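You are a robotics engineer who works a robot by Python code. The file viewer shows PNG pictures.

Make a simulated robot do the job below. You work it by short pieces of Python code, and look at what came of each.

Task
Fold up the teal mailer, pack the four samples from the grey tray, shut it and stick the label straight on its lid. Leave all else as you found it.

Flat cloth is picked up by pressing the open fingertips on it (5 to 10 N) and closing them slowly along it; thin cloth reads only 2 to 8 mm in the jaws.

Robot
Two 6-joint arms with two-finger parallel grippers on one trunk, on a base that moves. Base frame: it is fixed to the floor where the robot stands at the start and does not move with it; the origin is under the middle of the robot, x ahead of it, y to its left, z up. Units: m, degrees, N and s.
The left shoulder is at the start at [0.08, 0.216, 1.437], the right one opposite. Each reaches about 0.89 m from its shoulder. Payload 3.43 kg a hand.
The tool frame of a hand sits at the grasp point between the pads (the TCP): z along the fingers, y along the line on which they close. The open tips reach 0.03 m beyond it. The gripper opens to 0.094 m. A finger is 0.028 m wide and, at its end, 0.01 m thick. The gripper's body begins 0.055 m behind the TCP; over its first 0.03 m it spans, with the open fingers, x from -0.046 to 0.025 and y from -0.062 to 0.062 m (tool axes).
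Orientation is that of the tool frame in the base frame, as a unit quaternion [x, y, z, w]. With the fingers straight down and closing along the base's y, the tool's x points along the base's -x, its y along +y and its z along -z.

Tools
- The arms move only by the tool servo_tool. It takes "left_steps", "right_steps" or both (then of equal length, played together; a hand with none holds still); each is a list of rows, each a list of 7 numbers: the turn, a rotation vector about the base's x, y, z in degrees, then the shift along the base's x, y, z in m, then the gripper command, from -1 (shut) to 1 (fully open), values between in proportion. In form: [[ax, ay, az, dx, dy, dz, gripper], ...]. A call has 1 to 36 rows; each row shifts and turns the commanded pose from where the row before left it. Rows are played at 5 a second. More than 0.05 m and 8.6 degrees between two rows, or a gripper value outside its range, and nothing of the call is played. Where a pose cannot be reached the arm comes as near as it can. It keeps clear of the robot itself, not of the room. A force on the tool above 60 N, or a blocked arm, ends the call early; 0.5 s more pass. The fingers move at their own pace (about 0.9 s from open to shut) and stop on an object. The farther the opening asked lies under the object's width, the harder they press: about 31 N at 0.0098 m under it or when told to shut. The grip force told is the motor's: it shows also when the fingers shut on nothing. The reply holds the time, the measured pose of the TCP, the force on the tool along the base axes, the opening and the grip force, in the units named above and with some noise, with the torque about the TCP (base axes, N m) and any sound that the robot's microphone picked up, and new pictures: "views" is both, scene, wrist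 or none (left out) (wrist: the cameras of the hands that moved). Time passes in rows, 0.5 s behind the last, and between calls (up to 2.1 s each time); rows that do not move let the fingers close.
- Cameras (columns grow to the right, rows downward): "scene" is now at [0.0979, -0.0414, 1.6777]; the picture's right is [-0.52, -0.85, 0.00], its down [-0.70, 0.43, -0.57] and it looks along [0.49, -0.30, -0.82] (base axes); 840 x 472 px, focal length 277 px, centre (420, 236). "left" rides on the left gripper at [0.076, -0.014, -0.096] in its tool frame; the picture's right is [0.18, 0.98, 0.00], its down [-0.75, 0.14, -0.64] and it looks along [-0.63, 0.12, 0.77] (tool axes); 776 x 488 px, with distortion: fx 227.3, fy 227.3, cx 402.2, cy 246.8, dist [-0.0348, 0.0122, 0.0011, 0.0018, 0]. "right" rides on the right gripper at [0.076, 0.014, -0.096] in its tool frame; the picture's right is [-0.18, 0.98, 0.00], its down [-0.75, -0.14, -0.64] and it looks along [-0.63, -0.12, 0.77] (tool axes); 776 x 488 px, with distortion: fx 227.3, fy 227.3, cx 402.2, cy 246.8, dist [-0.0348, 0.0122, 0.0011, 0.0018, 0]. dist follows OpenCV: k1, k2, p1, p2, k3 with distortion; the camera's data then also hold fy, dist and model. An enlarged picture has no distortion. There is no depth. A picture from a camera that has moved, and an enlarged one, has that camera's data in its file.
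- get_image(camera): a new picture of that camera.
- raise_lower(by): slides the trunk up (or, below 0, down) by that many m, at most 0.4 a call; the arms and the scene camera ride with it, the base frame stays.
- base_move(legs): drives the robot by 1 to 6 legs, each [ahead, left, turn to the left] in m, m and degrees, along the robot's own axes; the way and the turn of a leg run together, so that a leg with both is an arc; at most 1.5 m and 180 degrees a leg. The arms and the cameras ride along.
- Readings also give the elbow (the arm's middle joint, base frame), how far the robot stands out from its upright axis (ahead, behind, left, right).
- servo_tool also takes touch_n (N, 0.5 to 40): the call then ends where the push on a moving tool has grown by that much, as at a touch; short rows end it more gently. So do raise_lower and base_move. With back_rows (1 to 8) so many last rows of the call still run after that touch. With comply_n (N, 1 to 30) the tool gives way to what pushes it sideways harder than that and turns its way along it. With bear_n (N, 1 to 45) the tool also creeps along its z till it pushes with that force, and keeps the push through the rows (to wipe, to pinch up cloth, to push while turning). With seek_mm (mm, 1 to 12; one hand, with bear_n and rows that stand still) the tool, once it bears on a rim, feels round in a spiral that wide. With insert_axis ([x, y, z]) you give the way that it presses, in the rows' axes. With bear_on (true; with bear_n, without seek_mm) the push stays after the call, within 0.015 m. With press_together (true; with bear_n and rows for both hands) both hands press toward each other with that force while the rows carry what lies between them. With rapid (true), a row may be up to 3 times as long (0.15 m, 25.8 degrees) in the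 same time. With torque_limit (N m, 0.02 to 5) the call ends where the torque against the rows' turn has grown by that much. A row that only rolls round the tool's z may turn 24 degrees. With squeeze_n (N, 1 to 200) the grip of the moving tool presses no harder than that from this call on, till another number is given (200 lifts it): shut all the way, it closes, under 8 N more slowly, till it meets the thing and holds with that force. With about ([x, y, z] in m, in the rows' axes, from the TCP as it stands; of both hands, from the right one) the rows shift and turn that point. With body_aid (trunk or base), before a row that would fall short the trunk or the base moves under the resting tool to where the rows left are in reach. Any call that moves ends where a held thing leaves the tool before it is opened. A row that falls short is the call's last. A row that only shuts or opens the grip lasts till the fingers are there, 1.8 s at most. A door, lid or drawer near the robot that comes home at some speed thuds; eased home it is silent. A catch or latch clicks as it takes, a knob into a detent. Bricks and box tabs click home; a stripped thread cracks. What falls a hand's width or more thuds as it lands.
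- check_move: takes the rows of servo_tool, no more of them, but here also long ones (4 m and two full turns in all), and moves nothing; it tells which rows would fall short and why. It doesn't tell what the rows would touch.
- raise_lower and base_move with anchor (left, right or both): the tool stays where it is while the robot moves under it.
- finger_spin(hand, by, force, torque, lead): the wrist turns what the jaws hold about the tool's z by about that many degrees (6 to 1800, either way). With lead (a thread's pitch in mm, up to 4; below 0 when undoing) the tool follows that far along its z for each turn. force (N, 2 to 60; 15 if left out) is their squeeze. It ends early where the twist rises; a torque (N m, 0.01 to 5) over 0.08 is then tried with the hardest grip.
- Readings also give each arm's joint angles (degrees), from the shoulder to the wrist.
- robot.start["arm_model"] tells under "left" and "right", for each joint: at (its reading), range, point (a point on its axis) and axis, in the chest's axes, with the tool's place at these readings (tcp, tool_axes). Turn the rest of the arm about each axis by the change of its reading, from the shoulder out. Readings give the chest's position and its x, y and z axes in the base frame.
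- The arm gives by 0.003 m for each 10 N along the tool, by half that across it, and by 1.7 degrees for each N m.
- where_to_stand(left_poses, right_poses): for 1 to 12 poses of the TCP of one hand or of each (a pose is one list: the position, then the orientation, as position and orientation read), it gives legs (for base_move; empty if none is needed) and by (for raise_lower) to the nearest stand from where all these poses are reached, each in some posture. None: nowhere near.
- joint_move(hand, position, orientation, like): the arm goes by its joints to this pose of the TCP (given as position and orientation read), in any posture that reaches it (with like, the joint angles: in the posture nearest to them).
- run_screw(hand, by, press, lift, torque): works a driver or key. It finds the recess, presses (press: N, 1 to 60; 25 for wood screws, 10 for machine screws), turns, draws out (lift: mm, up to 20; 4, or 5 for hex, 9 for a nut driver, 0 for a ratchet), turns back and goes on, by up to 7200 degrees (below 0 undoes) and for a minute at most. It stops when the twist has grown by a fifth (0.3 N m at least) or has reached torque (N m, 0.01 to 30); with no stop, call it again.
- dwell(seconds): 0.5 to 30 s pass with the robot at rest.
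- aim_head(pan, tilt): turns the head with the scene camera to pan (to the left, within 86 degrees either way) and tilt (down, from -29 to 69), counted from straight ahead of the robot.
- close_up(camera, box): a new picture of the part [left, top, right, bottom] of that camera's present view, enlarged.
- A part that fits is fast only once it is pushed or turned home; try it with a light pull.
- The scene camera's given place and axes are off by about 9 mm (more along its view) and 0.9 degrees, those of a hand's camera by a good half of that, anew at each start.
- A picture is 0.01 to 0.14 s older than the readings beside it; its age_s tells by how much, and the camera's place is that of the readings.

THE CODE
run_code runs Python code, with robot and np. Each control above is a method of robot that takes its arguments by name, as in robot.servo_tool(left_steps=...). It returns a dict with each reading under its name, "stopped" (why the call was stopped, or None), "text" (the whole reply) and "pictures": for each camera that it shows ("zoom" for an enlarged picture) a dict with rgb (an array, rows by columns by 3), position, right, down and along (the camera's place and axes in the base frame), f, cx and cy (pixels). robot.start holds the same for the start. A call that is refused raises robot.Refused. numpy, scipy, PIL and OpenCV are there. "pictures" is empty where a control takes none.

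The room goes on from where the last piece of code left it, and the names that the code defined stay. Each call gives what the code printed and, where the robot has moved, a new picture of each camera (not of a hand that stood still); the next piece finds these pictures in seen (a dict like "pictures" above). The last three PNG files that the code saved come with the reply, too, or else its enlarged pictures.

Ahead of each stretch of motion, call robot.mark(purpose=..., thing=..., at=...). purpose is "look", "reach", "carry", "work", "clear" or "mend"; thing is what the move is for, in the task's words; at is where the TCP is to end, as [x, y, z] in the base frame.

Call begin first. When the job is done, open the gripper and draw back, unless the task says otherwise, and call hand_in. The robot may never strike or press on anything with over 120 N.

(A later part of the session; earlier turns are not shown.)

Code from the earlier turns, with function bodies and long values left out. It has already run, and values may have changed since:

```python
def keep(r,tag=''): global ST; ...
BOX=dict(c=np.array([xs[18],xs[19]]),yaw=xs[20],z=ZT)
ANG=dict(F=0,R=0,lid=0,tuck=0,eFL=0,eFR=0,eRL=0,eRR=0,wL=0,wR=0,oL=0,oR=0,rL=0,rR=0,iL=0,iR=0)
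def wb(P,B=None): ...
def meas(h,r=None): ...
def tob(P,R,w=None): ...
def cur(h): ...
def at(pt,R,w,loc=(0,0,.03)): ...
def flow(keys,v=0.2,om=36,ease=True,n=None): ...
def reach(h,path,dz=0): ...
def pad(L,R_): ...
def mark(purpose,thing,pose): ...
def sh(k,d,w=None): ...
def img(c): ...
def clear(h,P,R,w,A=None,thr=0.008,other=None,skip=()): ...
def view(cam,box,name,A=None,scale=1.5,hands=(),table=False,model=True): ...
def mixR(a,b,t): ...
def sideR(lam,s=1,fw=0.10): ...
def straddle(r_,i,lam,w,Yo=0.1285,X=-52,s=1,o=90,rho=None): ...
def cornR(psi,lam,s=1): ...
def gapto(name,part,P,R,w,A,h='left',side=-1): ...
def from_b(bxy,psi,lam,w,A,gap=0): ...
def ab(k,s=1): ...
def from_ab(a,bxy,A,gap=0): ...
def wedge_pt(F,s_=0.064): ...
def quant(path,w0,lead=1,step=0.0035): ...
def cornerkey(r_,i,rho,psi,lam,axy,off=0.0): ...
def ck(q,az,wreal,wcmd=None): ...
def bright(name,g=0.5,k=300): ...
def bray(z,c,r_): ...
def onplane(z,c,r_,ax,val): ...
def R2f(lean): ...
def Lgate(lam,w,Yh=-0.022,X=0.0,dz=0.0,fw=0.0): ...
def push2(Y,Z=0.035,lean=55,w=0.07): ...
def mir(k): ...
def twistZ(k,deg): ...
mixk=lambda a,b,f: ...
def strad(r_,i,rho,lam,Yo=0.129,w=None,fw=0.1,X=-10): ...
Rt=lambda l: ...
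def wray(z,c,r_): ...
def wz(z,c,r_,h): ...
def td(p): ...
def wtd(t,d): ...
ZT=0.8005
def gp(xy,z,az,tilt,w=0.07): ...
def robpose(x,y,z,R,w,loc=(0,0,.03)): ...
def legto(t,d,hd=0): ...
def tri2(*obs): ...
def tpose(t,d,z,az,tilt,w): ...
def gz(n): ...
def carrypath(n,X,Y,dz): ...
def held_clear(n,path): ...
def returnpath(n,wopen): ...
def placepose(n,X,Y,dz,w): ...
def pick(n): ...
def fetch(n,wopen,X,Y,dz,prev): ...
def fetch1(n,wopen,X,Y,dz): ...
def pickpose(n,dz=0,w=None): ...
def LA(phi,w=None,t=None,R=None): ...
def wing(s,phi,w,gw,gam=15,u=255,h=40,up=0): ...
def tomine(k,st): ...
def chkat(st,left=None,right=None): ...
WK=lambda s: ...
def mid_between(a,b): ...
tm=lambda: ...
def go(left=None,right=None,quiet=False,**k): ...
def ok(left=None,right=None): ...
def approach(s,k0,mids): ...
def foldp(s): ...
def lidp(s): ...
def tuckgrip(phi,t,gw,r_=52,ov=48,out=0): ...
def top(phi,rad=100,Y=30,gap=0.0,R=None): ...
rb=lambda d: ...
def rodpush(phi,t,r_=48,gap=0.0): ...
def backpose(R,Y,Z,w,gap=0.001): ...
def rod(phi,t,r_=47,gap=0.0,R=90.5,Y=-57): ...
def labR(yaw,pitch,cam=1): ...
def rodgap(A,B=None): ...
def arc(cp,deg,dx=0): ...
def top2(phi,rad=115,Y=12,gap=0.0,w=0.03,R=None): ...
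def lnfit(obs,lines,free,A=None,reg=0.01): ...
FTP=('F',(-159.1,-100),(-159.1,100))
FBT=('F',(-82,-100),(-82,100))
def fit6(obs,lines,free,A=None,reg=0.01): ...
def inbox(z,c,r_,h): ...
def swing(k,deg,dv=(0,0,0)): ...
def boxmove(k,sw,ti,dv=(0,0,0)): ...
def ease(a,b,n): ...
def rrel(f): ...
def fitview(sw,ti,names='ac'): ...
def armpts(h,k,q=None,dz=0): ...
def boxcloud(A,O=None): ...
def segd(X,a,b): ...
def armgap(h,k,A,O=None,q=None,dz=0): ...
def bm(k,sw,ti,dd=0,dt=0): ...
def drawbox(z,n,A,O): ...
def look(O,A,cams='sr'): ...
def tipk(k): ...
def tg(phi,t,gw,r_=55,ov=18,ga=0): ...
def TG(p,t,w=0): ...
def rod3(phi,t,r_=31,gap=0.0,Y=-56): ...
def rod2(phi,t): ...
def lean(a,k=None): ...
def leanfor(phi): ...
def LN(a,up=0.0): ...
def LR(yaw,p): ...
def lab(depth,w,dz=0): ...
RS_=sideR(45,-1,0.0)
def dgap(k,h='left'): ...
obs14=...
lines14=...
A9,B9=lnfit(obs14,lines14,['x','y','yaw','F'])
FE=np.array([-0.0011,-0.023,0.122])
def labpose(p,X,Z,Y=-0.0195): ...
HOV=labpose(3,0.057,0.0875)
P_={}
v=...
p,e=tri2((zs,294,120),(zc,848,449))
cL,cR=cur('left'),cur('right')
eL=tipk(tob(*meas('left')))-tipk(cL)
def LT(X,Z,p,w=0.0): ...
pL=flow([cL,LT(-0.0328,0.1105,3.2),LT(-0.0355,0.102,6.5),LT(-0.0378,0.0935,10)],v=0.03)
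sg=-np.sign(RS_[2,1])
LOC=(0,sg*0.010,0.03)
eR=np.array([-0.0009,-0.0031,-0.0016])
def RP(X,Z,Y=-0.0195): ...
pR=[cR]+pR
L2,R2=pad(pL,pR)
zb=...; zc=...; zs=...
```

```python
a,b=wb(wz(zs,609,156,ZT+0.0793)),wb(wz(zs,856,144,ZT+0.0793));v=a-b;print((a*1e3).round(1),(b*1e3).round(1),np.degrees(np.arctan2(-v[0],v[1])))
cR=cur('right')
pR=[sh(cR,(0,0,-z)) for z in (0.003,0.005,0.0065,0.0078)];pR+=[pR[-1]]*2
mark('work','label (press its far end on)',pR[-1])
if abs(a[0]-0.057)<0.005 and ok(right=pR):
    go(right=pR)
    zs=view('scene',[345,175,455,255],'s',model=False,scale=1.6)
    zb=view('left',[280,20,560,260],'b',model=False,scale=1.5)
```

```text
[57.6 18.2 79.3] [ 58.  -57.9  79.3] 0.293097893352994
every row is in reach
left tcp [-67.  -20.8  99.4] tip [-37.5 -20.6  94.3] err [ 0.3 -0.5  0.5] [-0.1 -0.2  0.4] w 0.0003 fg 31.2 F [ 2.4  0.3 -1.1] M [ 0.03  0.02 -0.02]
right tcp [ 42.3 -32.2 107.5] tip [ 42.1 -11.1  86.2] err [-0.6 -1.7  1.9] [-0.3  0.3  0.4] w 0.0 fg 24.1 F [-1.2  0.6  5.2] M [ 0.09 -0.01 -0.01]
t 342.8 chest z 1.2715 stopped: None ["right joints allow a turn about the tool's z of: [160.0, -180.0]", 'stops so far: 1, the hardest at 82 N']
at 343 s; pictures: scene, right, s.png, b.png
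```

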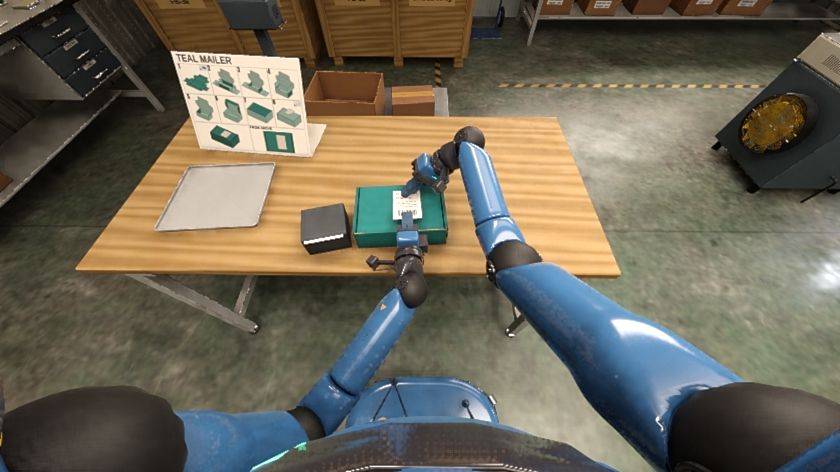

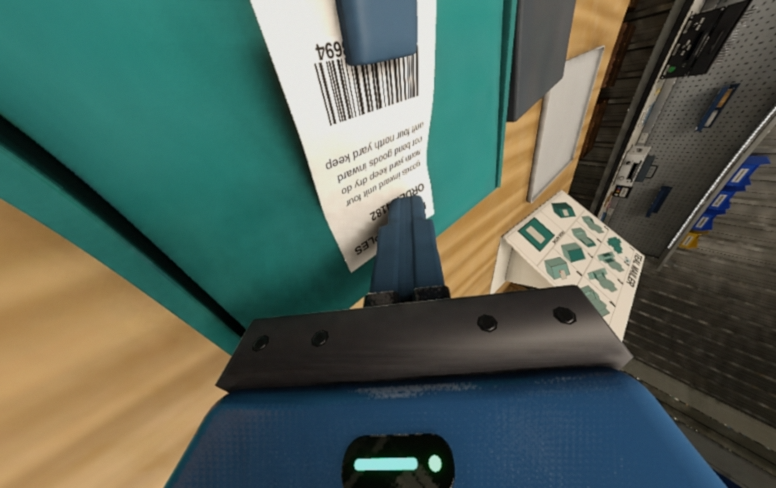

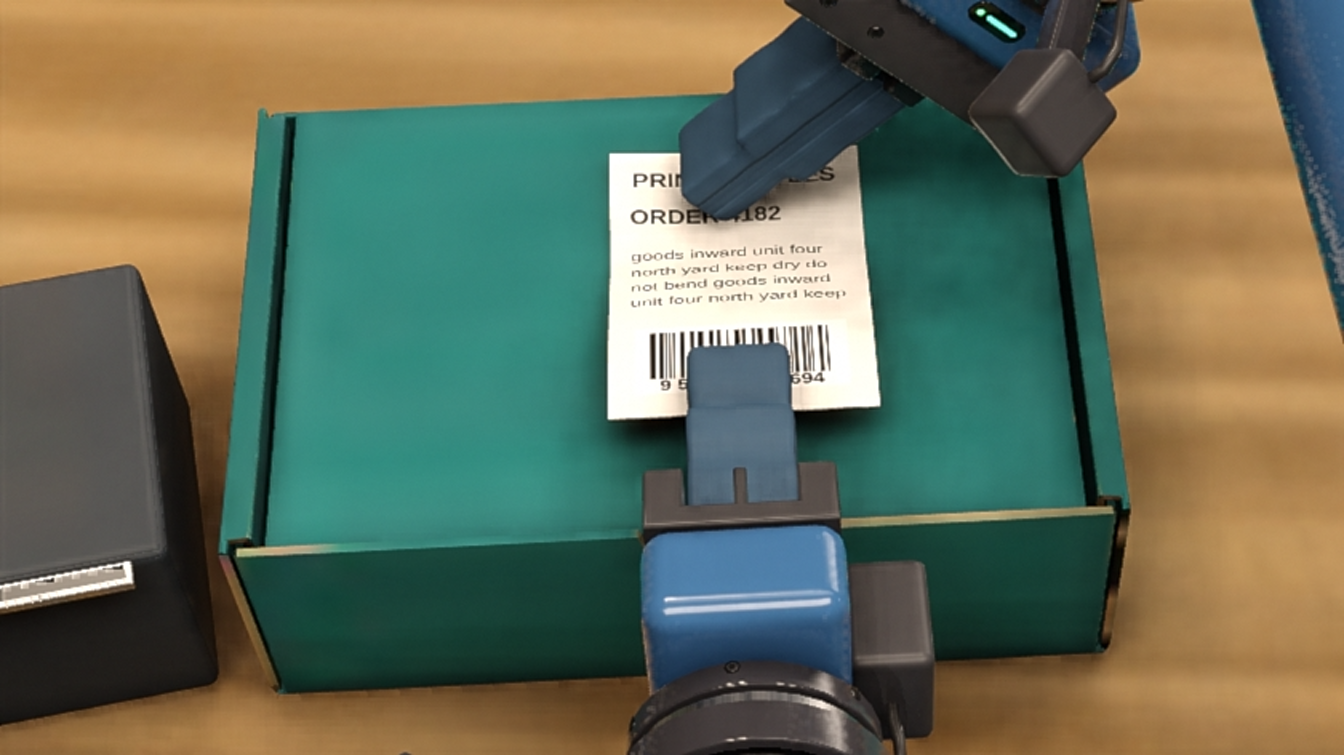

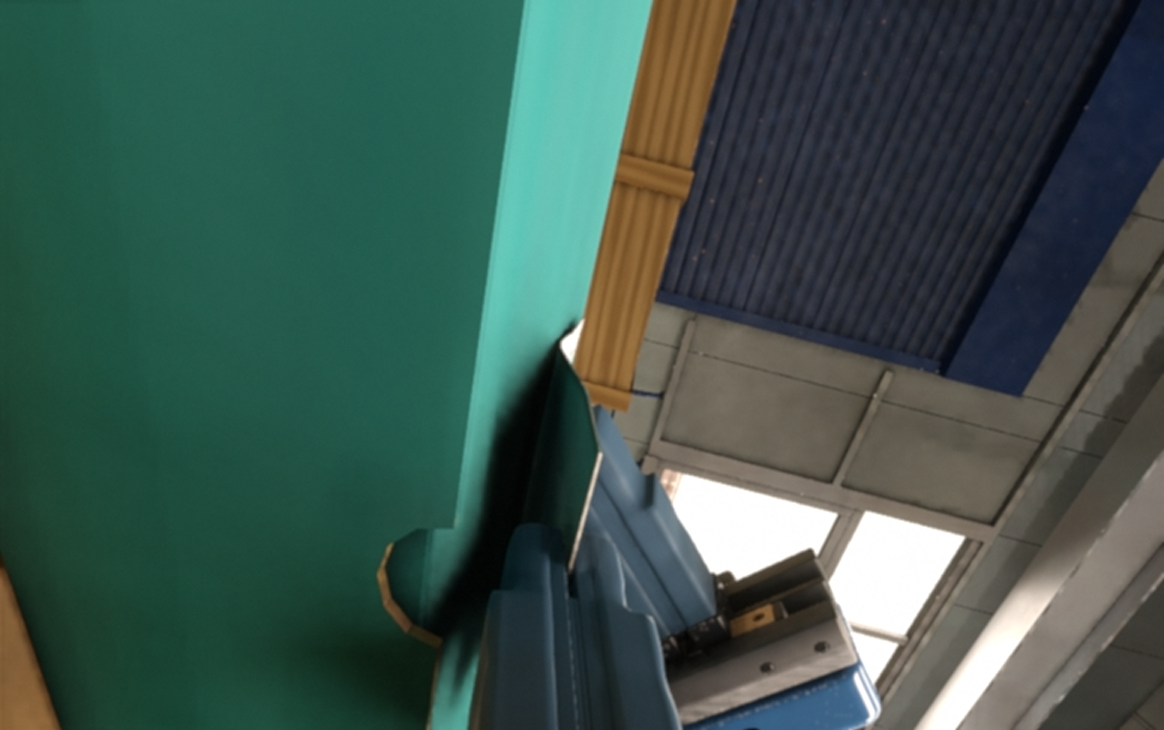

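```python
cL=cur('left')
pL=[sh(cL,(0,0,0),0.007),sh(cL,(-0.002,0,0),0.007),sh(cL,(-0.012,0,0),0.007),sh(cL,(-0.026,0,0.0005),0.007),sh(cL,(-0.036,0,0.002),0.007)]
print([clear('left',*k,A=ANG,thr=0.004) for k in pL])
mark('clear','label',pL[-1])
if ok(left=pL):
    go(left=pL)
    zs=view('scene',[345,175,455,255],'s',model=False,scale=1.6)
    zb=view('left',[330,80,490,240],'b',model=False,scale=1.5);bright('b',0.7,270)
    zc=view('right',[200,0,560,290],'c',model=False,scale=1.5)
```

```text
[{'fm-lid': 2.9}, {'fm-F': 3.8, 'fm-lid': 2.9}, {'fm-F': 2.1, 'fm-lid': 3.0}, {'fm-lid': 4.0}, {}]
every row is in reach
left tcp [-102.9  -19.7  102. ] tip [-73.4 -19.6  96.9] err [0.4 0.6 1.1] [-0.1 -0.2  0.4] w 0.0067 fg 0.0 F [ 0.4 -0.4  0.9] M [ 0.   -0.01  0.03]
right tcp [ 42.2 -32.3 107.4] tip [ 42.  -11.1  86.1] err [-0.7 -1.7  1.8] [-0.2  0.2  0.3] w 0.0 fg 24.0 F [-1.2  0.8  4. ] M [ 0.04 -0.04  0.01]
t 344.8 chest z 1.2715 stopped: None ["left joints allow a turn about the tool's z of: [140.0, -190.0]", 'stops so far: 1, the hardest at 82 N']
at 345 s; pictures: scene, left, s.png, b.png, c.png
```

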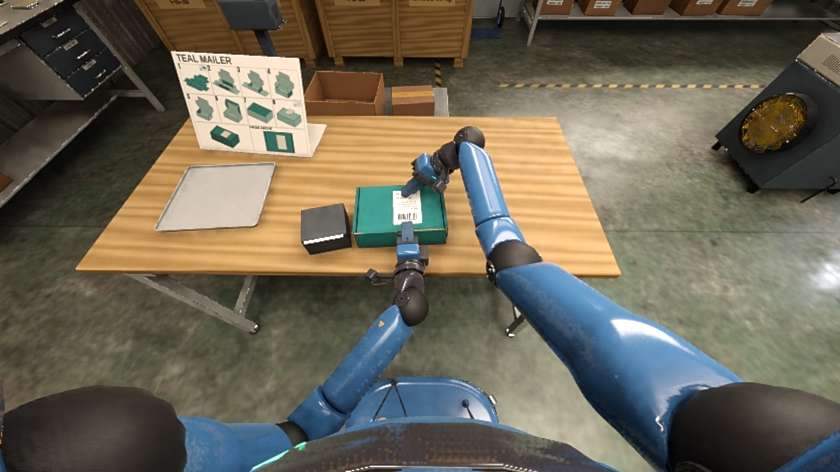

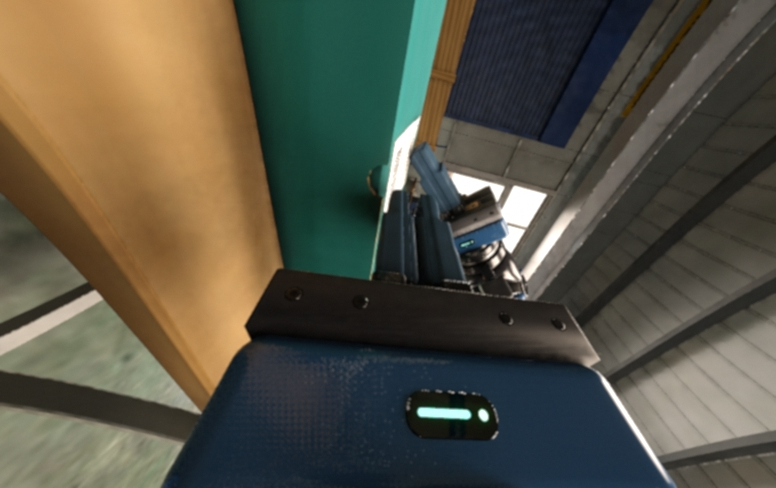

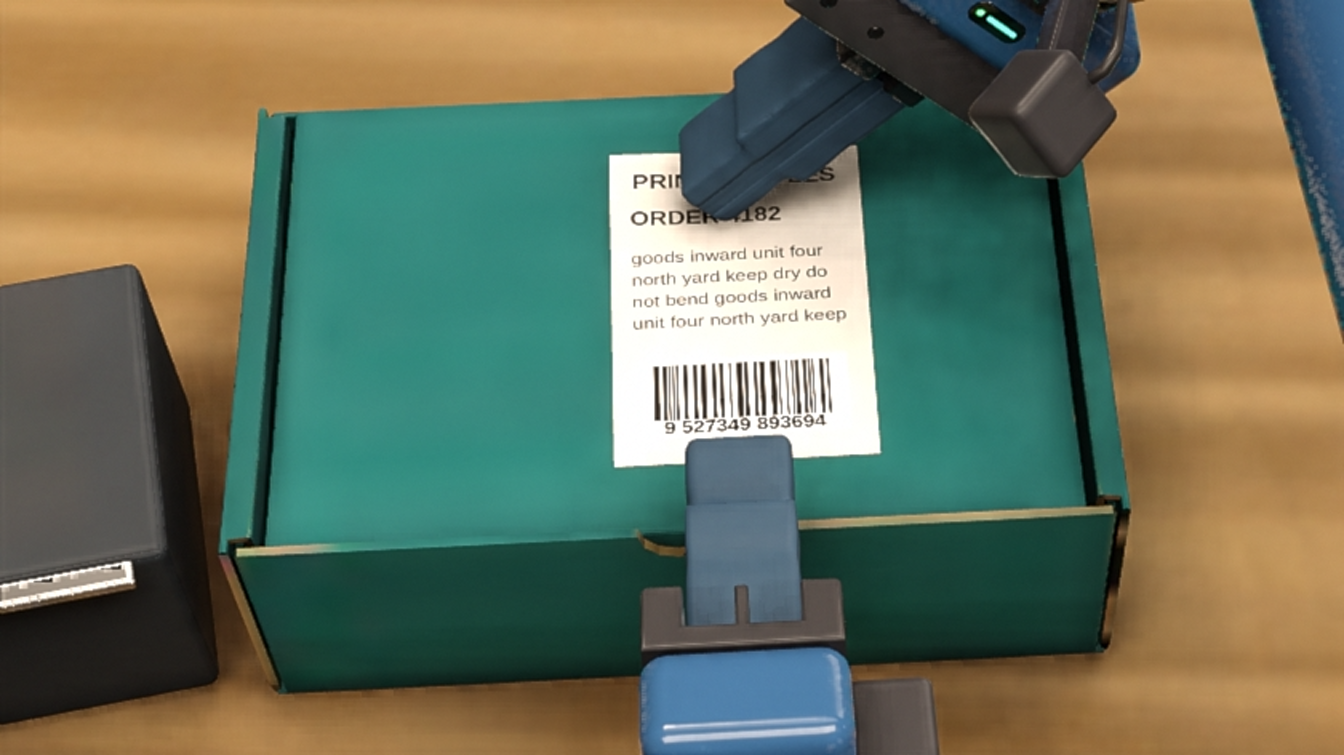

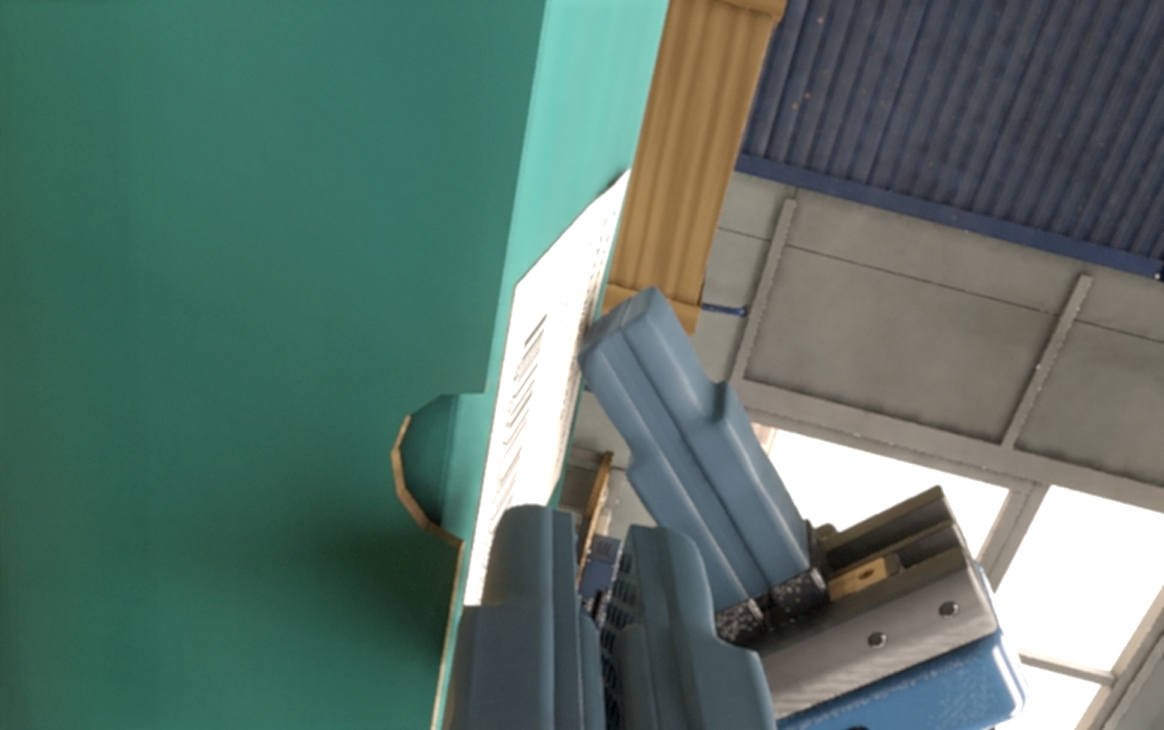

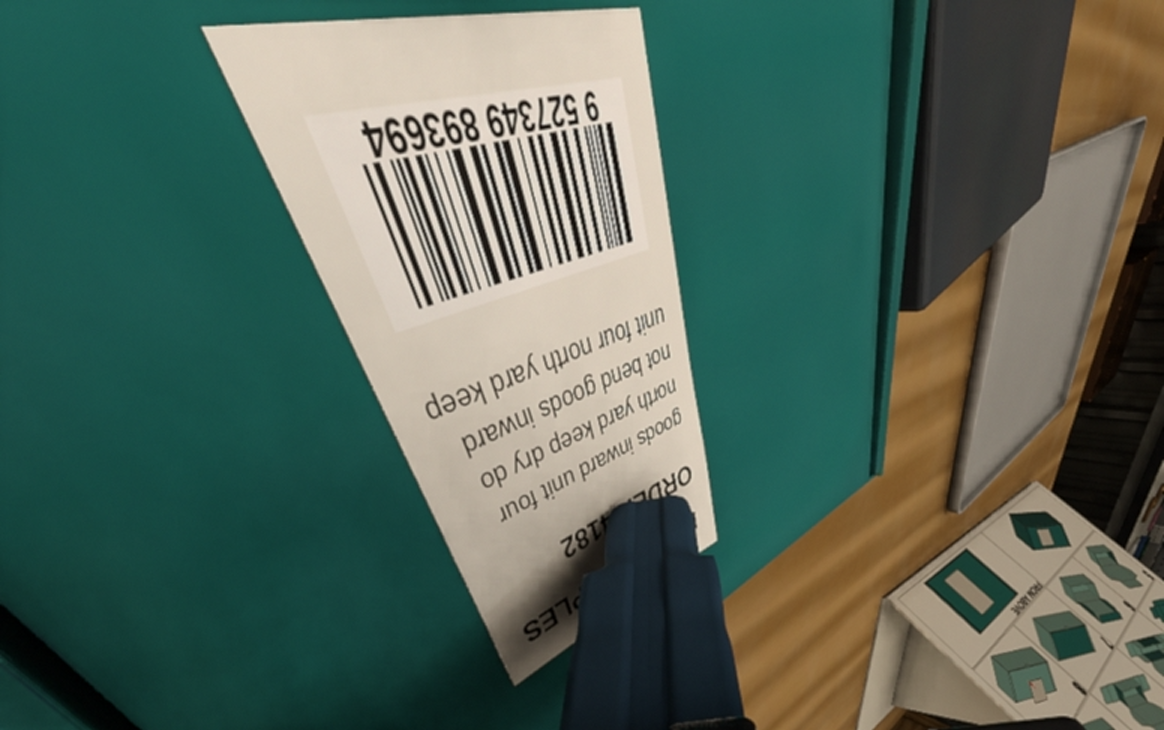

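```python
C0_=[wb(wz(zs,*p,ZT+h)) for p,h in (((609,155),0.0793),((857,145),0.0793),((881,453),0.0772),((614,467),0.0772))];print([(c*1e3).round(1).tolist() for c in C0_])
cL,cR=cur('left'),cur('right');RB=cR
def ST_(X,Y=-0.0185,dz=0.0): return sh(RB,(X-0.042,Y+0.0185,-(0.042-X)*np.tan(np.radians(1.4))+dz))
pR=[ST_(0.042,dz=-0.001),ST_(0.038,dz=-0.001),ST_(0.031,dz=-0.001),ST_(0.026,dz=-0.001)]
pL=flow([cL,sh(cL,(-0.03,0.005,0.006),0.02)],n=4)
mark('work','label (smooth it down)',pR[-1])
if ok(left=pL,right=pR):
    go(left=quant(pL,cL[2],lead=0),right=pR)
    zs=view('scene',[345,175,455,255],'s',model=False,scale=1.6)
```

```text
[[57.8, 18.3, 79.3], [57.4, -58.1, 79.3], [-57.2, -58.4, 77.2], [-57.6, 17.8, 77.2]]
every row is in reach
left tcp [-132.9  -15.1  107.9] tip [-103.3  -14.9  102.8] err [0.4 0.2 1. ] [-0.1 -0.2  0.4] w 0.0194 fg 0.0 F [ 0.4 -0.2  0.1] M [-0.02  0.02 -0.02]
right tcp [ 27.8 -32.7 106.8] tip [ 27.9 -11.5  85.6] err [ 0.9 -2.1  2.6] [-0.  -0.4  0.2] w 0.0 fg 24.2 F [3.7 0.1 8.5] M [ 0.11 -0.15 -0.03]
t 346.1 chest z 1.2715 stopped: None ["left joints allow a turn about the tool's z of: [140.0, -190.0]", "right joints allow a turn about the tool's z of: [150.0, -180.0]", 'stops so far: 1, the hardest at 82 N']
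at 346 s; pictures: scene, right, left, s.png
```

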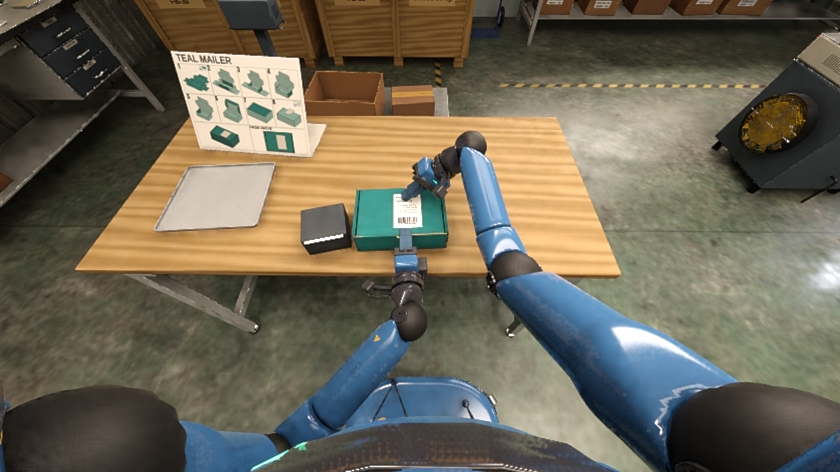

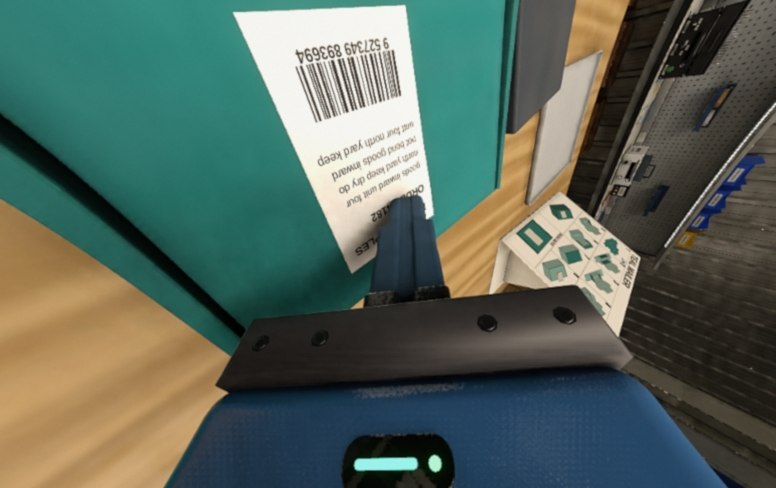

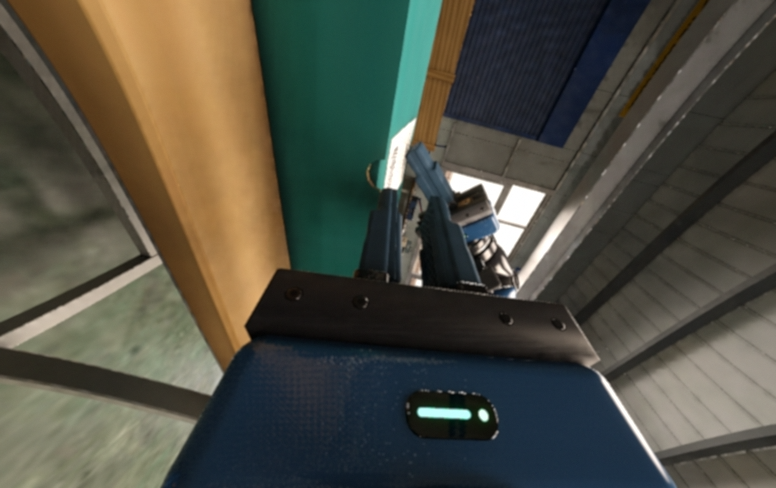

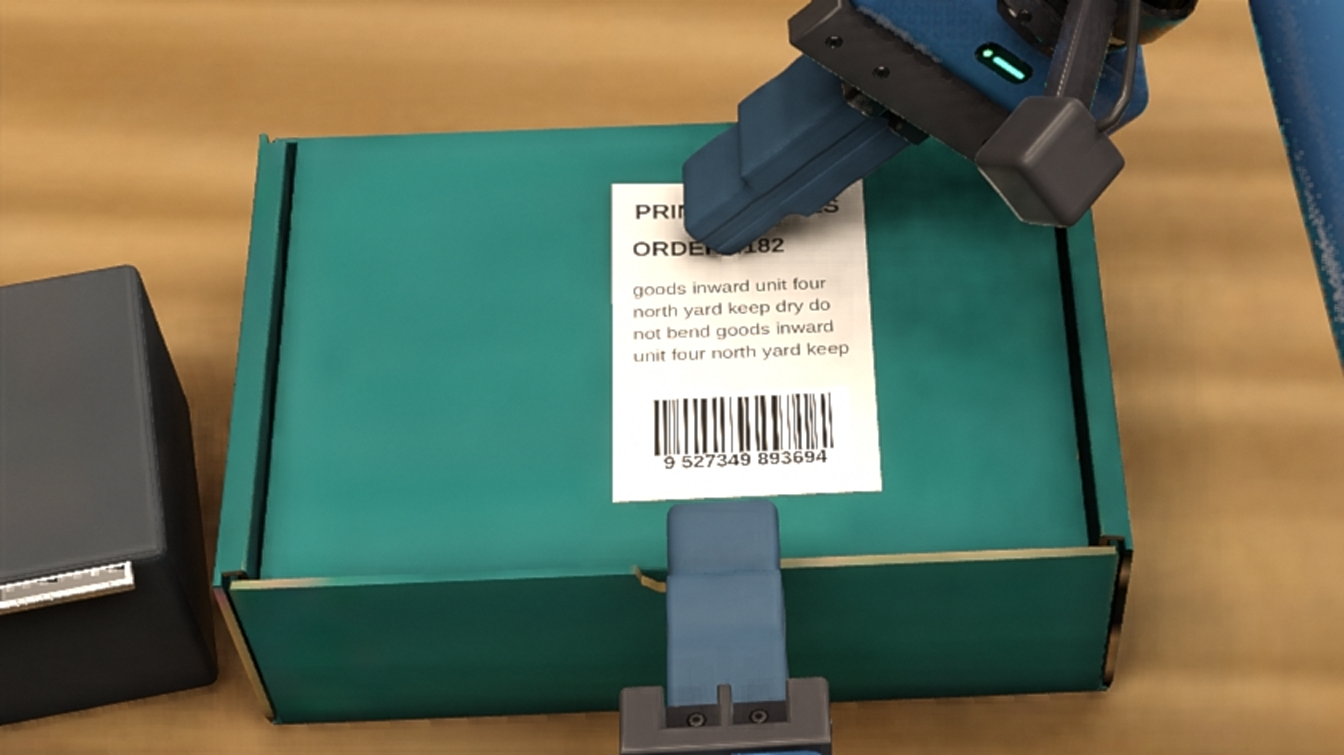

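```python
obs15=[(zs,262,135,'oL',82,204.3),(zs,216,588,'oL',-82,204.3),(zs,1130,549,'oR',-82,-204.3),(zs,276,722,'oL',-82,125.2),(zs,1107,688,'oR',-82,-125.2)]
lines15=[(zs,400,579)+FTP,(zs,1000,555)+FTP,(zs,400,721)+FBT,(zs,1000,694)+FBT,(zs,296,145,'lid',(158.6,116),(315.8,116)),(zs,262,575,'lid',(158.6,116),(315.8,116)),(zs,1089,540,'lid',(158.6,-116),(315.8,-116))]
A9,B9=lnfit(obs15,lines15,['x','y','yaw']);BOX.update(B9)
C1_=[wb(wz(zs,*p,ZT+h)) for p,h in (((612,184),0.0793),((862,180),0.0793),((882,491),0.0772),((613,502),0.0772))];print([(c*1e3).round(1).tolist() for c in C1_])
cL,cR=cur('left'),cur('right');RB=cR;cp=tob(*meas('right'));cp=cp[0]+cp[1]@np.array(LOC);print('contact',cp*1e3)
def DB(X,Y,dz=0.0): return sh(RB,(X-cp[0],Y-cp[1],-(cp[0]-X)*np.tan(np.radians(1.4))+dz))
def dabs(pts,prev):
    out=[]
    for X,Y in pts:
        out+=[DB(*prev,0.009)]
        if abs(Y-prev[1])>0.03: out+=[DB((X+prev[0])/2,(Y+prev[1])/2,0.012)]
        out+=[DB(X,Y,0.010),DB(X,Y,0.003),DB(X,Y,0.0)];prev=(X,Y)
    return out
YL,YR=-0.02+0.024,-0.02-0.024
pR=dabs([(0.042,YL),(0.042,YR),(0.014,YR),(0.014,YL)],cp[:2]);pR+=[pR[-1]]
OUTL=at((-0.15,0.07,0.135),LR(0,10),0.094)
pL=quant(flow([cL,sh(cL,(-0.03,0.015,0.012),0.035),OUTL],v=0.1),cL[2],lead=0)
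for k in pL: print((tipk(k)*1e3).round(),round(k[2],3),clear('left',*k,A=ANG,thr=0.02),dgap(k))
print(len(pR),min(min(clear('right',*k,A=ANG,thr=0.05,skip=()).get('body-rR',50),50) for k in pR))
mark('work','label (press it down all over)',pR[-1])
if ok(left=pL,right=pR):
    go(left=pL,right=pR)
    zs=view('scene',[345,178,455,258],'s',model=False,scale=1.6)
```

```text
{'x': -11.5, 'y': 3.5, 'yaw': -0.5} res [0.7 1.5 0.9 1.  0.8] [-0.2  0.1  0.3  0.1  0.2  0.6 -0.5]
[[58.1, 18.0, 79.3], [55.9, -58.3, 79.3], [-57.5, -58.4, 77.2], [-57.5, 17.7, 77.2]]
contact [ 40.1102 -18.1321  78.5144]
[-100.  -13.  105.] 0.02 {} 141
[-117.   -5.  111.] 0.031 {} 136
[-128.    6.  117.] 0.042 {} 130
[-137.   21.  123.] 0.054 {} 121
[-145.   39.  128.] 0.069 {} 111
[-149.   60.  133.] 0.086 {} 99
[-150.   70.  135.] 0.094 {} 93
19 21.7
every row is in reach
left tcp [-179.1   70.1  140.1] tip [-149.5   70.3  134.9] err [ 0.5  0.1 -0.1] [-0.1  0.   0.4] w 0.0942 fg 0.0 F [-0.1 -0.6 -0.4] M [-0.   -0.02 -0.01]
right tcp [ 12.1  -7.7 106. ] tip [11.7 13.5 84.8] err [-1.   0.3  2.4] [-0.1  0.1  0.4] w 0.0 fg 24.6 F [-0.1  0.6  7.3] M [ 0.14 -0.1   0.04]
t 350.6 chest z 1.2715 stopped: None ["left joints allow a turn about the tool's z of: [140.0, -200.0]", "right joints allow a turn about the tool's z of: [150.0, -190.0]", 'stops so far: 1, the hardest at 82 N']
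at 351 s; pictures: scene, right, left, s.png
```

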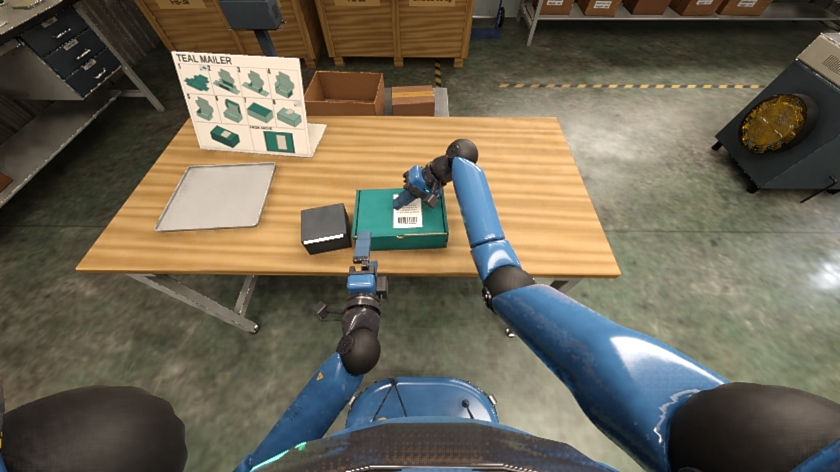

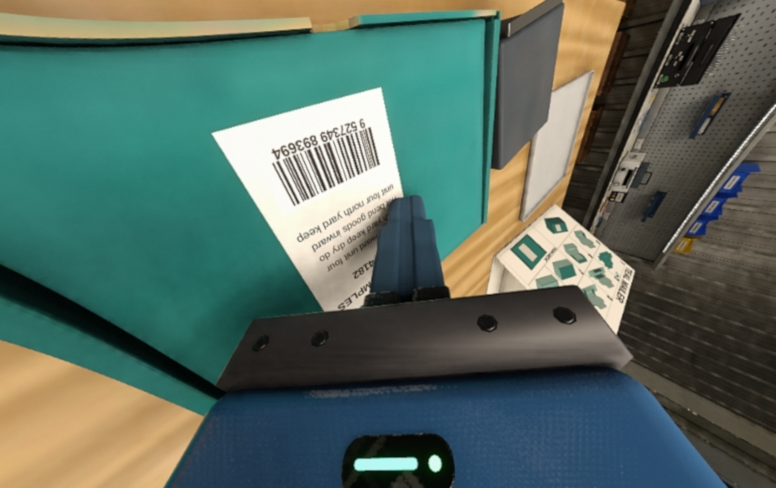

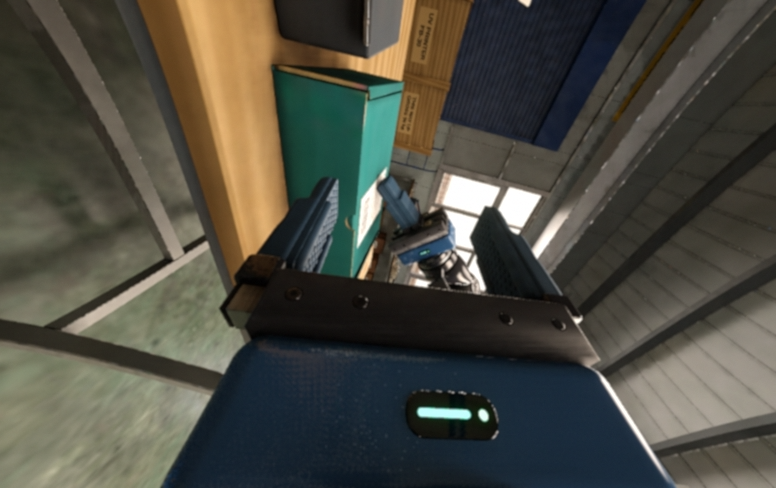

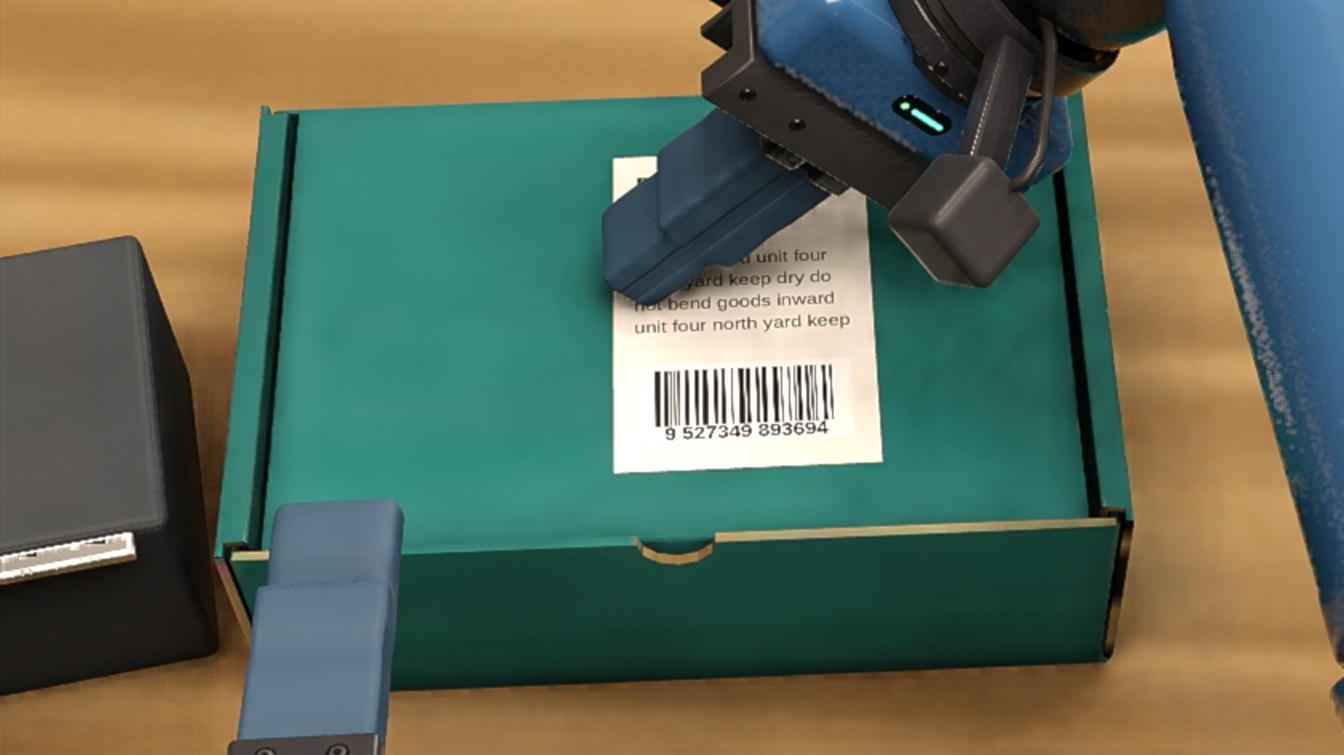

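```python
def dabs2(pts,prev):
    out=[]
    for X,Y in pts:
        out+=[DB(*prev,0.009)]
        if abs(Y-prev[1])>0.03: out+=[DB((X+prev[0])/2,(Y+prev[1])/2,0.012)]
        out+=[DB(X,Y,0.010),DB(X,Y,0.003),DB(X,Y,-0.0005),DB(X,Y,-0.0005)];prev=(X,Y)
    return out
pR=dabs2([(-0.013,YL-0.002),(-0.013,YR-0.002),(-0.041,YR-0.002),(-0.041,YL-0.002)],(0.014,YL))
print(len(pR),[clear('right',*k,A=ANG,thr=0.0,other=cur('left')).get('hands') for k in pR[-3:]])
mark('work','label (press it down all over)',pR[-1])
if ok(right=pR):
    go(right=pR)
    zs=view('scene',[345,178,455,258],'s',model=False,scale=1.6)
    zb=view('left',[330,120,450,260],'b',model=False,scale=1.5);bright('b',0.7,270)
```

```text
22 [None, None, None]
every row is in reach
left tcp [-180.    69.8  141.1] tip [-150.5   69.8  136. ] err [-0.5 -0.2  0.9] [-0.1 -0.2 -0.1] w 0.0942 fg 0.1 F [-0.3 -1.5 -0.4] M [-0.03  0.01  0.02]
right tcp [-42.1 -11.7 104.2] tip [-42.5   9.5  82.9] err [-0.2 -1.7  2.5] [-0.1  0.   0.4] w 0.0 fg 24.1 F [-0.2  1.2  8. ] M [ 0.13 -0.05 -0.03]
t 355.2 chest z 1.2713 stopped: None ["right joints allow a turn about the tool's z of: [140.0, -190.0]", 'stops so far: 1, the hardest at 82 N']
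at 355 s; pictures: scene, right, s.png, b.png
```

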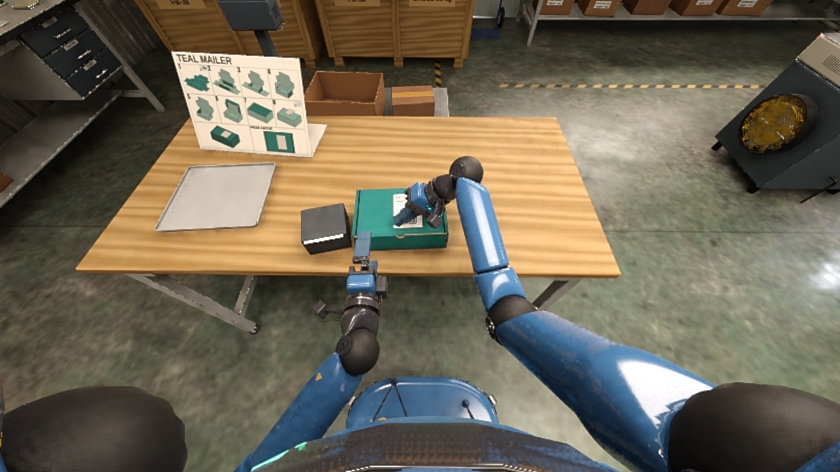

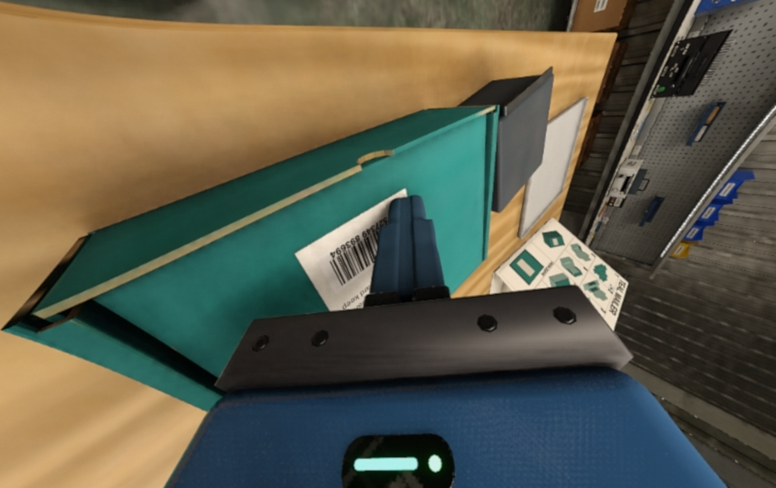

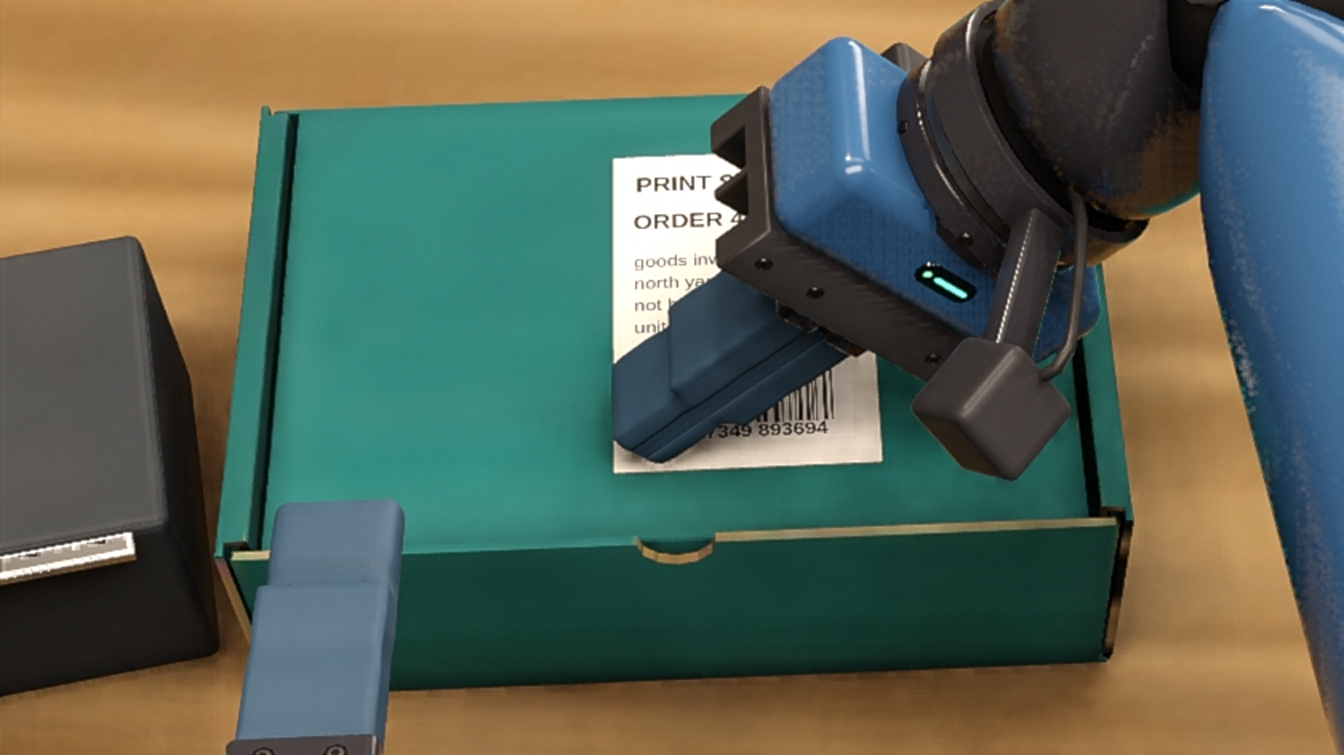

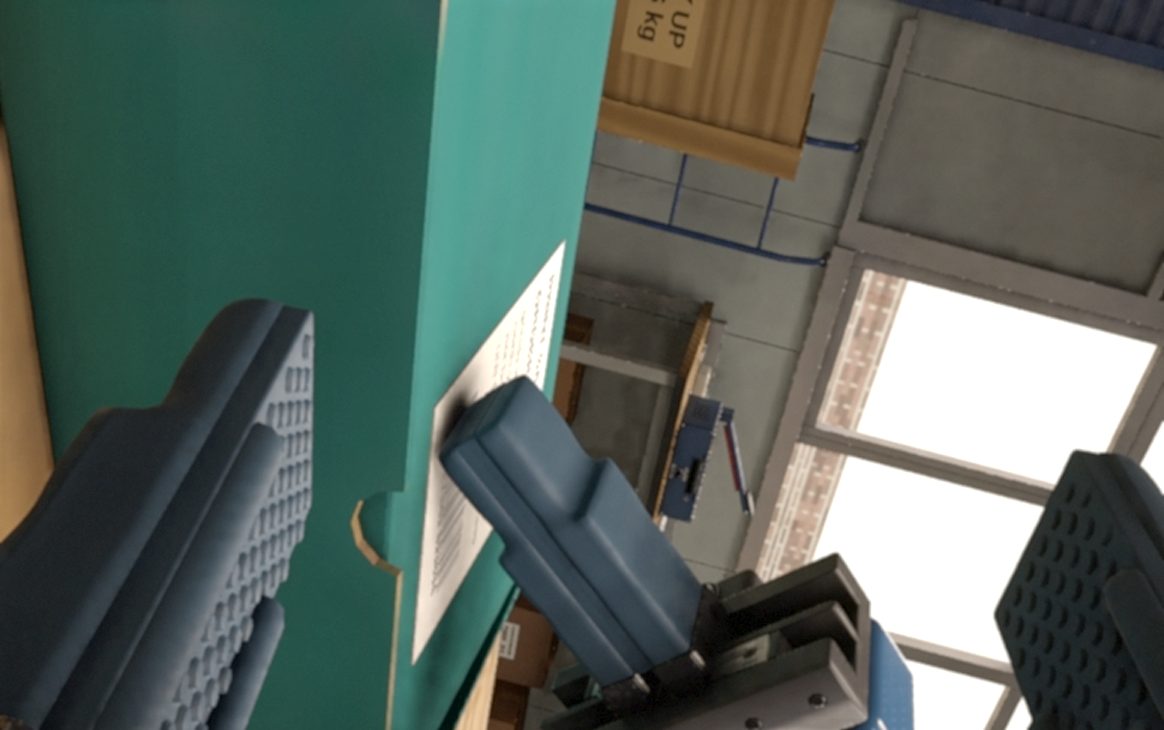

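```python
cR=cur('right')
OUTR=at((-0.06,-0.19,0.165),RS_,0.094)
pR=quant(flow([cR,sh(cR,(0,-0.002,0.02)),sh(cR,(-0.004,-0.05,0.06),0.025),OUTR],v=0.17),0,lead=0)
for k in pR: print((tipk(k)*1e3).round(),round(k[2],3),clear('right',*k,A=ANG,thr=0.02))
mark('clear','teal mailer',OUTR)
if ok(right=pR):
    go(right=pR)
    r=keep(robot.dwell(seconds=2))
    zs=view('scene',[345,178,455,258],'s',model=False,scale=1.6)
    zc=view('right',[300,0,620,280],'c',model=False,scale=1.5);bright('c',0.7,270)
    zb=view('left',[250,40,450,280],'b',model=False,scale=1.5);bright('b',0.7,270)
```

```text
[-42.  10.  94.] 0 {'fp-lid': 17.0, 'fm-lid': 10.0}
[-43.  -2. 119.] 0.005 {}
[-45. -30. 137.] 0.021 {}
[-48. -56. 146.] 0.034 {}
[-50. -84. 153.] 0.047 {}
[ -53. -112.  159.] 0.06 {}
[ -55. -143.  163.] 0.073 {}
[ -59. -175.  165.] 0.088 {}
[ -60. -190.  165.] 0.094 {}
right hand would fall short: row 6, 7, 8, 9 (row 6: joint 5 at its end (1 is at the shoulder); short by 0.021 m and 0.0 degrees; the last pose is in reach with the trunk moved by 0.1 m; with body_aid the robot looks for a place from which the rows are in reach)
at 355 s; pictures: scene
```

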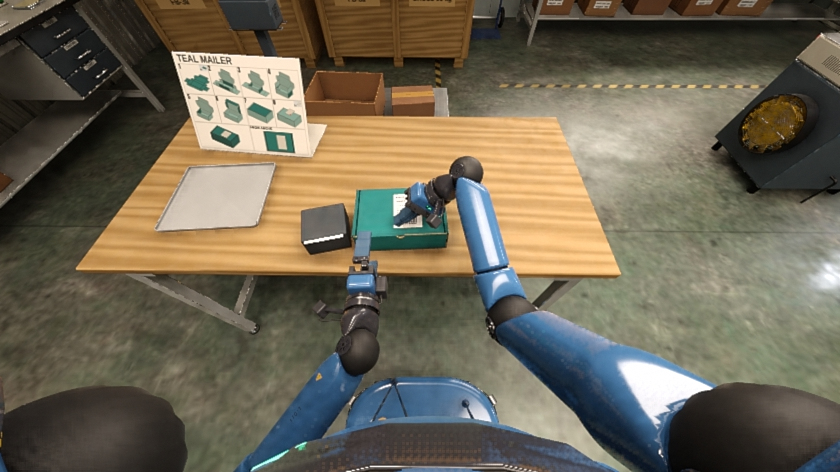

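```python
RO=sideR(58,-1,0.6)
OUTR=at((-0.08,-0.2,0.16),RO,0.094)
pR=quant(flow([cR,sh(cR,(0,-0.002,0.02)),at((-0.048,-0.04,0.138),mixR(RS_,RO,.3),0.025),OUTR],v=0.17),0,lead=0)
for k in pR: print((tipk(k)*1e3).round(),round(k[2],3),clear('right',*k,A=ANG,thr=0.02),armgap('right',k,ANG)[:3])
mark('clear','teal mailer',OUTR)
if ok(right=pR):
    go(right=pR)
    r=keep(robot.dwell(seconds=2))
    zs=view('scene',[345,178,455,258],'s',model=False,scale=1.6)
    zc=view('right',[260,20,580,300],'c',model=False,scale=1.5);bright('c',0.7,270)
    zb=view('left',[250,40,450,280],'b',model=False,scale=1.5);bright('b',0.7,270)
```

```text
[-42.  10.  95.] 0 {'fp-lid': 17.9, 'fm-lid': 10.8} (155, 'fore-oR', 162)
[-43.  -4. 120.] 0.007 {} (175, 'fore-oR', 156)
[-47. -35. 136.] 0.022 {} (198, 'fore-oR', 146)
[-52. -62. 143.] 0.035 {} (217, 'fore-oR', 137)
[-57. -91. 149.] 0.048 {} (238, 'fore-oR', 129)
[ -63. -121.  153.] 0.061 {} (260, 'fore-oR', 123)
[ -69. -152.  157.] 0.075 {} (284, 'fore-oR', 118)
[ -76. -185.  159.] 0.088 {} (308, 'fore-oR', 114)
[ -80. -200.  160.] 0.094 {} (319, 'fore-oR', 113)
every row is in reach
left tcp [-179.4   69.5  140.8] tip [-149.8   69.5  135.6] err [ 0.2 -0.5  0.6] [-0.1 -0.  -0. ] w 0.0942 fg 0.1 F [-0.2 -0.1  0. ] M [-0.04 -0.03 -0.01]
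right tcp [ -95.9 -224.9  172. ] tip [ -80.7 -203.2  158.1] err [-0.5 -3.1 -1.6] [-0.4  0.4  0.2] w 0.0938 fg 0.2 F [0.4 0.3 0.6] M [0.03 0.02 0.  ]
t 357.3 chest z 1.2705 stopped: None ["right joints allow a turn about the tool's z of: [150.0, -190.0]", 'stops so far: 1, the hardest at 82 N']
at 359 s; pictures: scene, right, s.png, c.png, b.png
```

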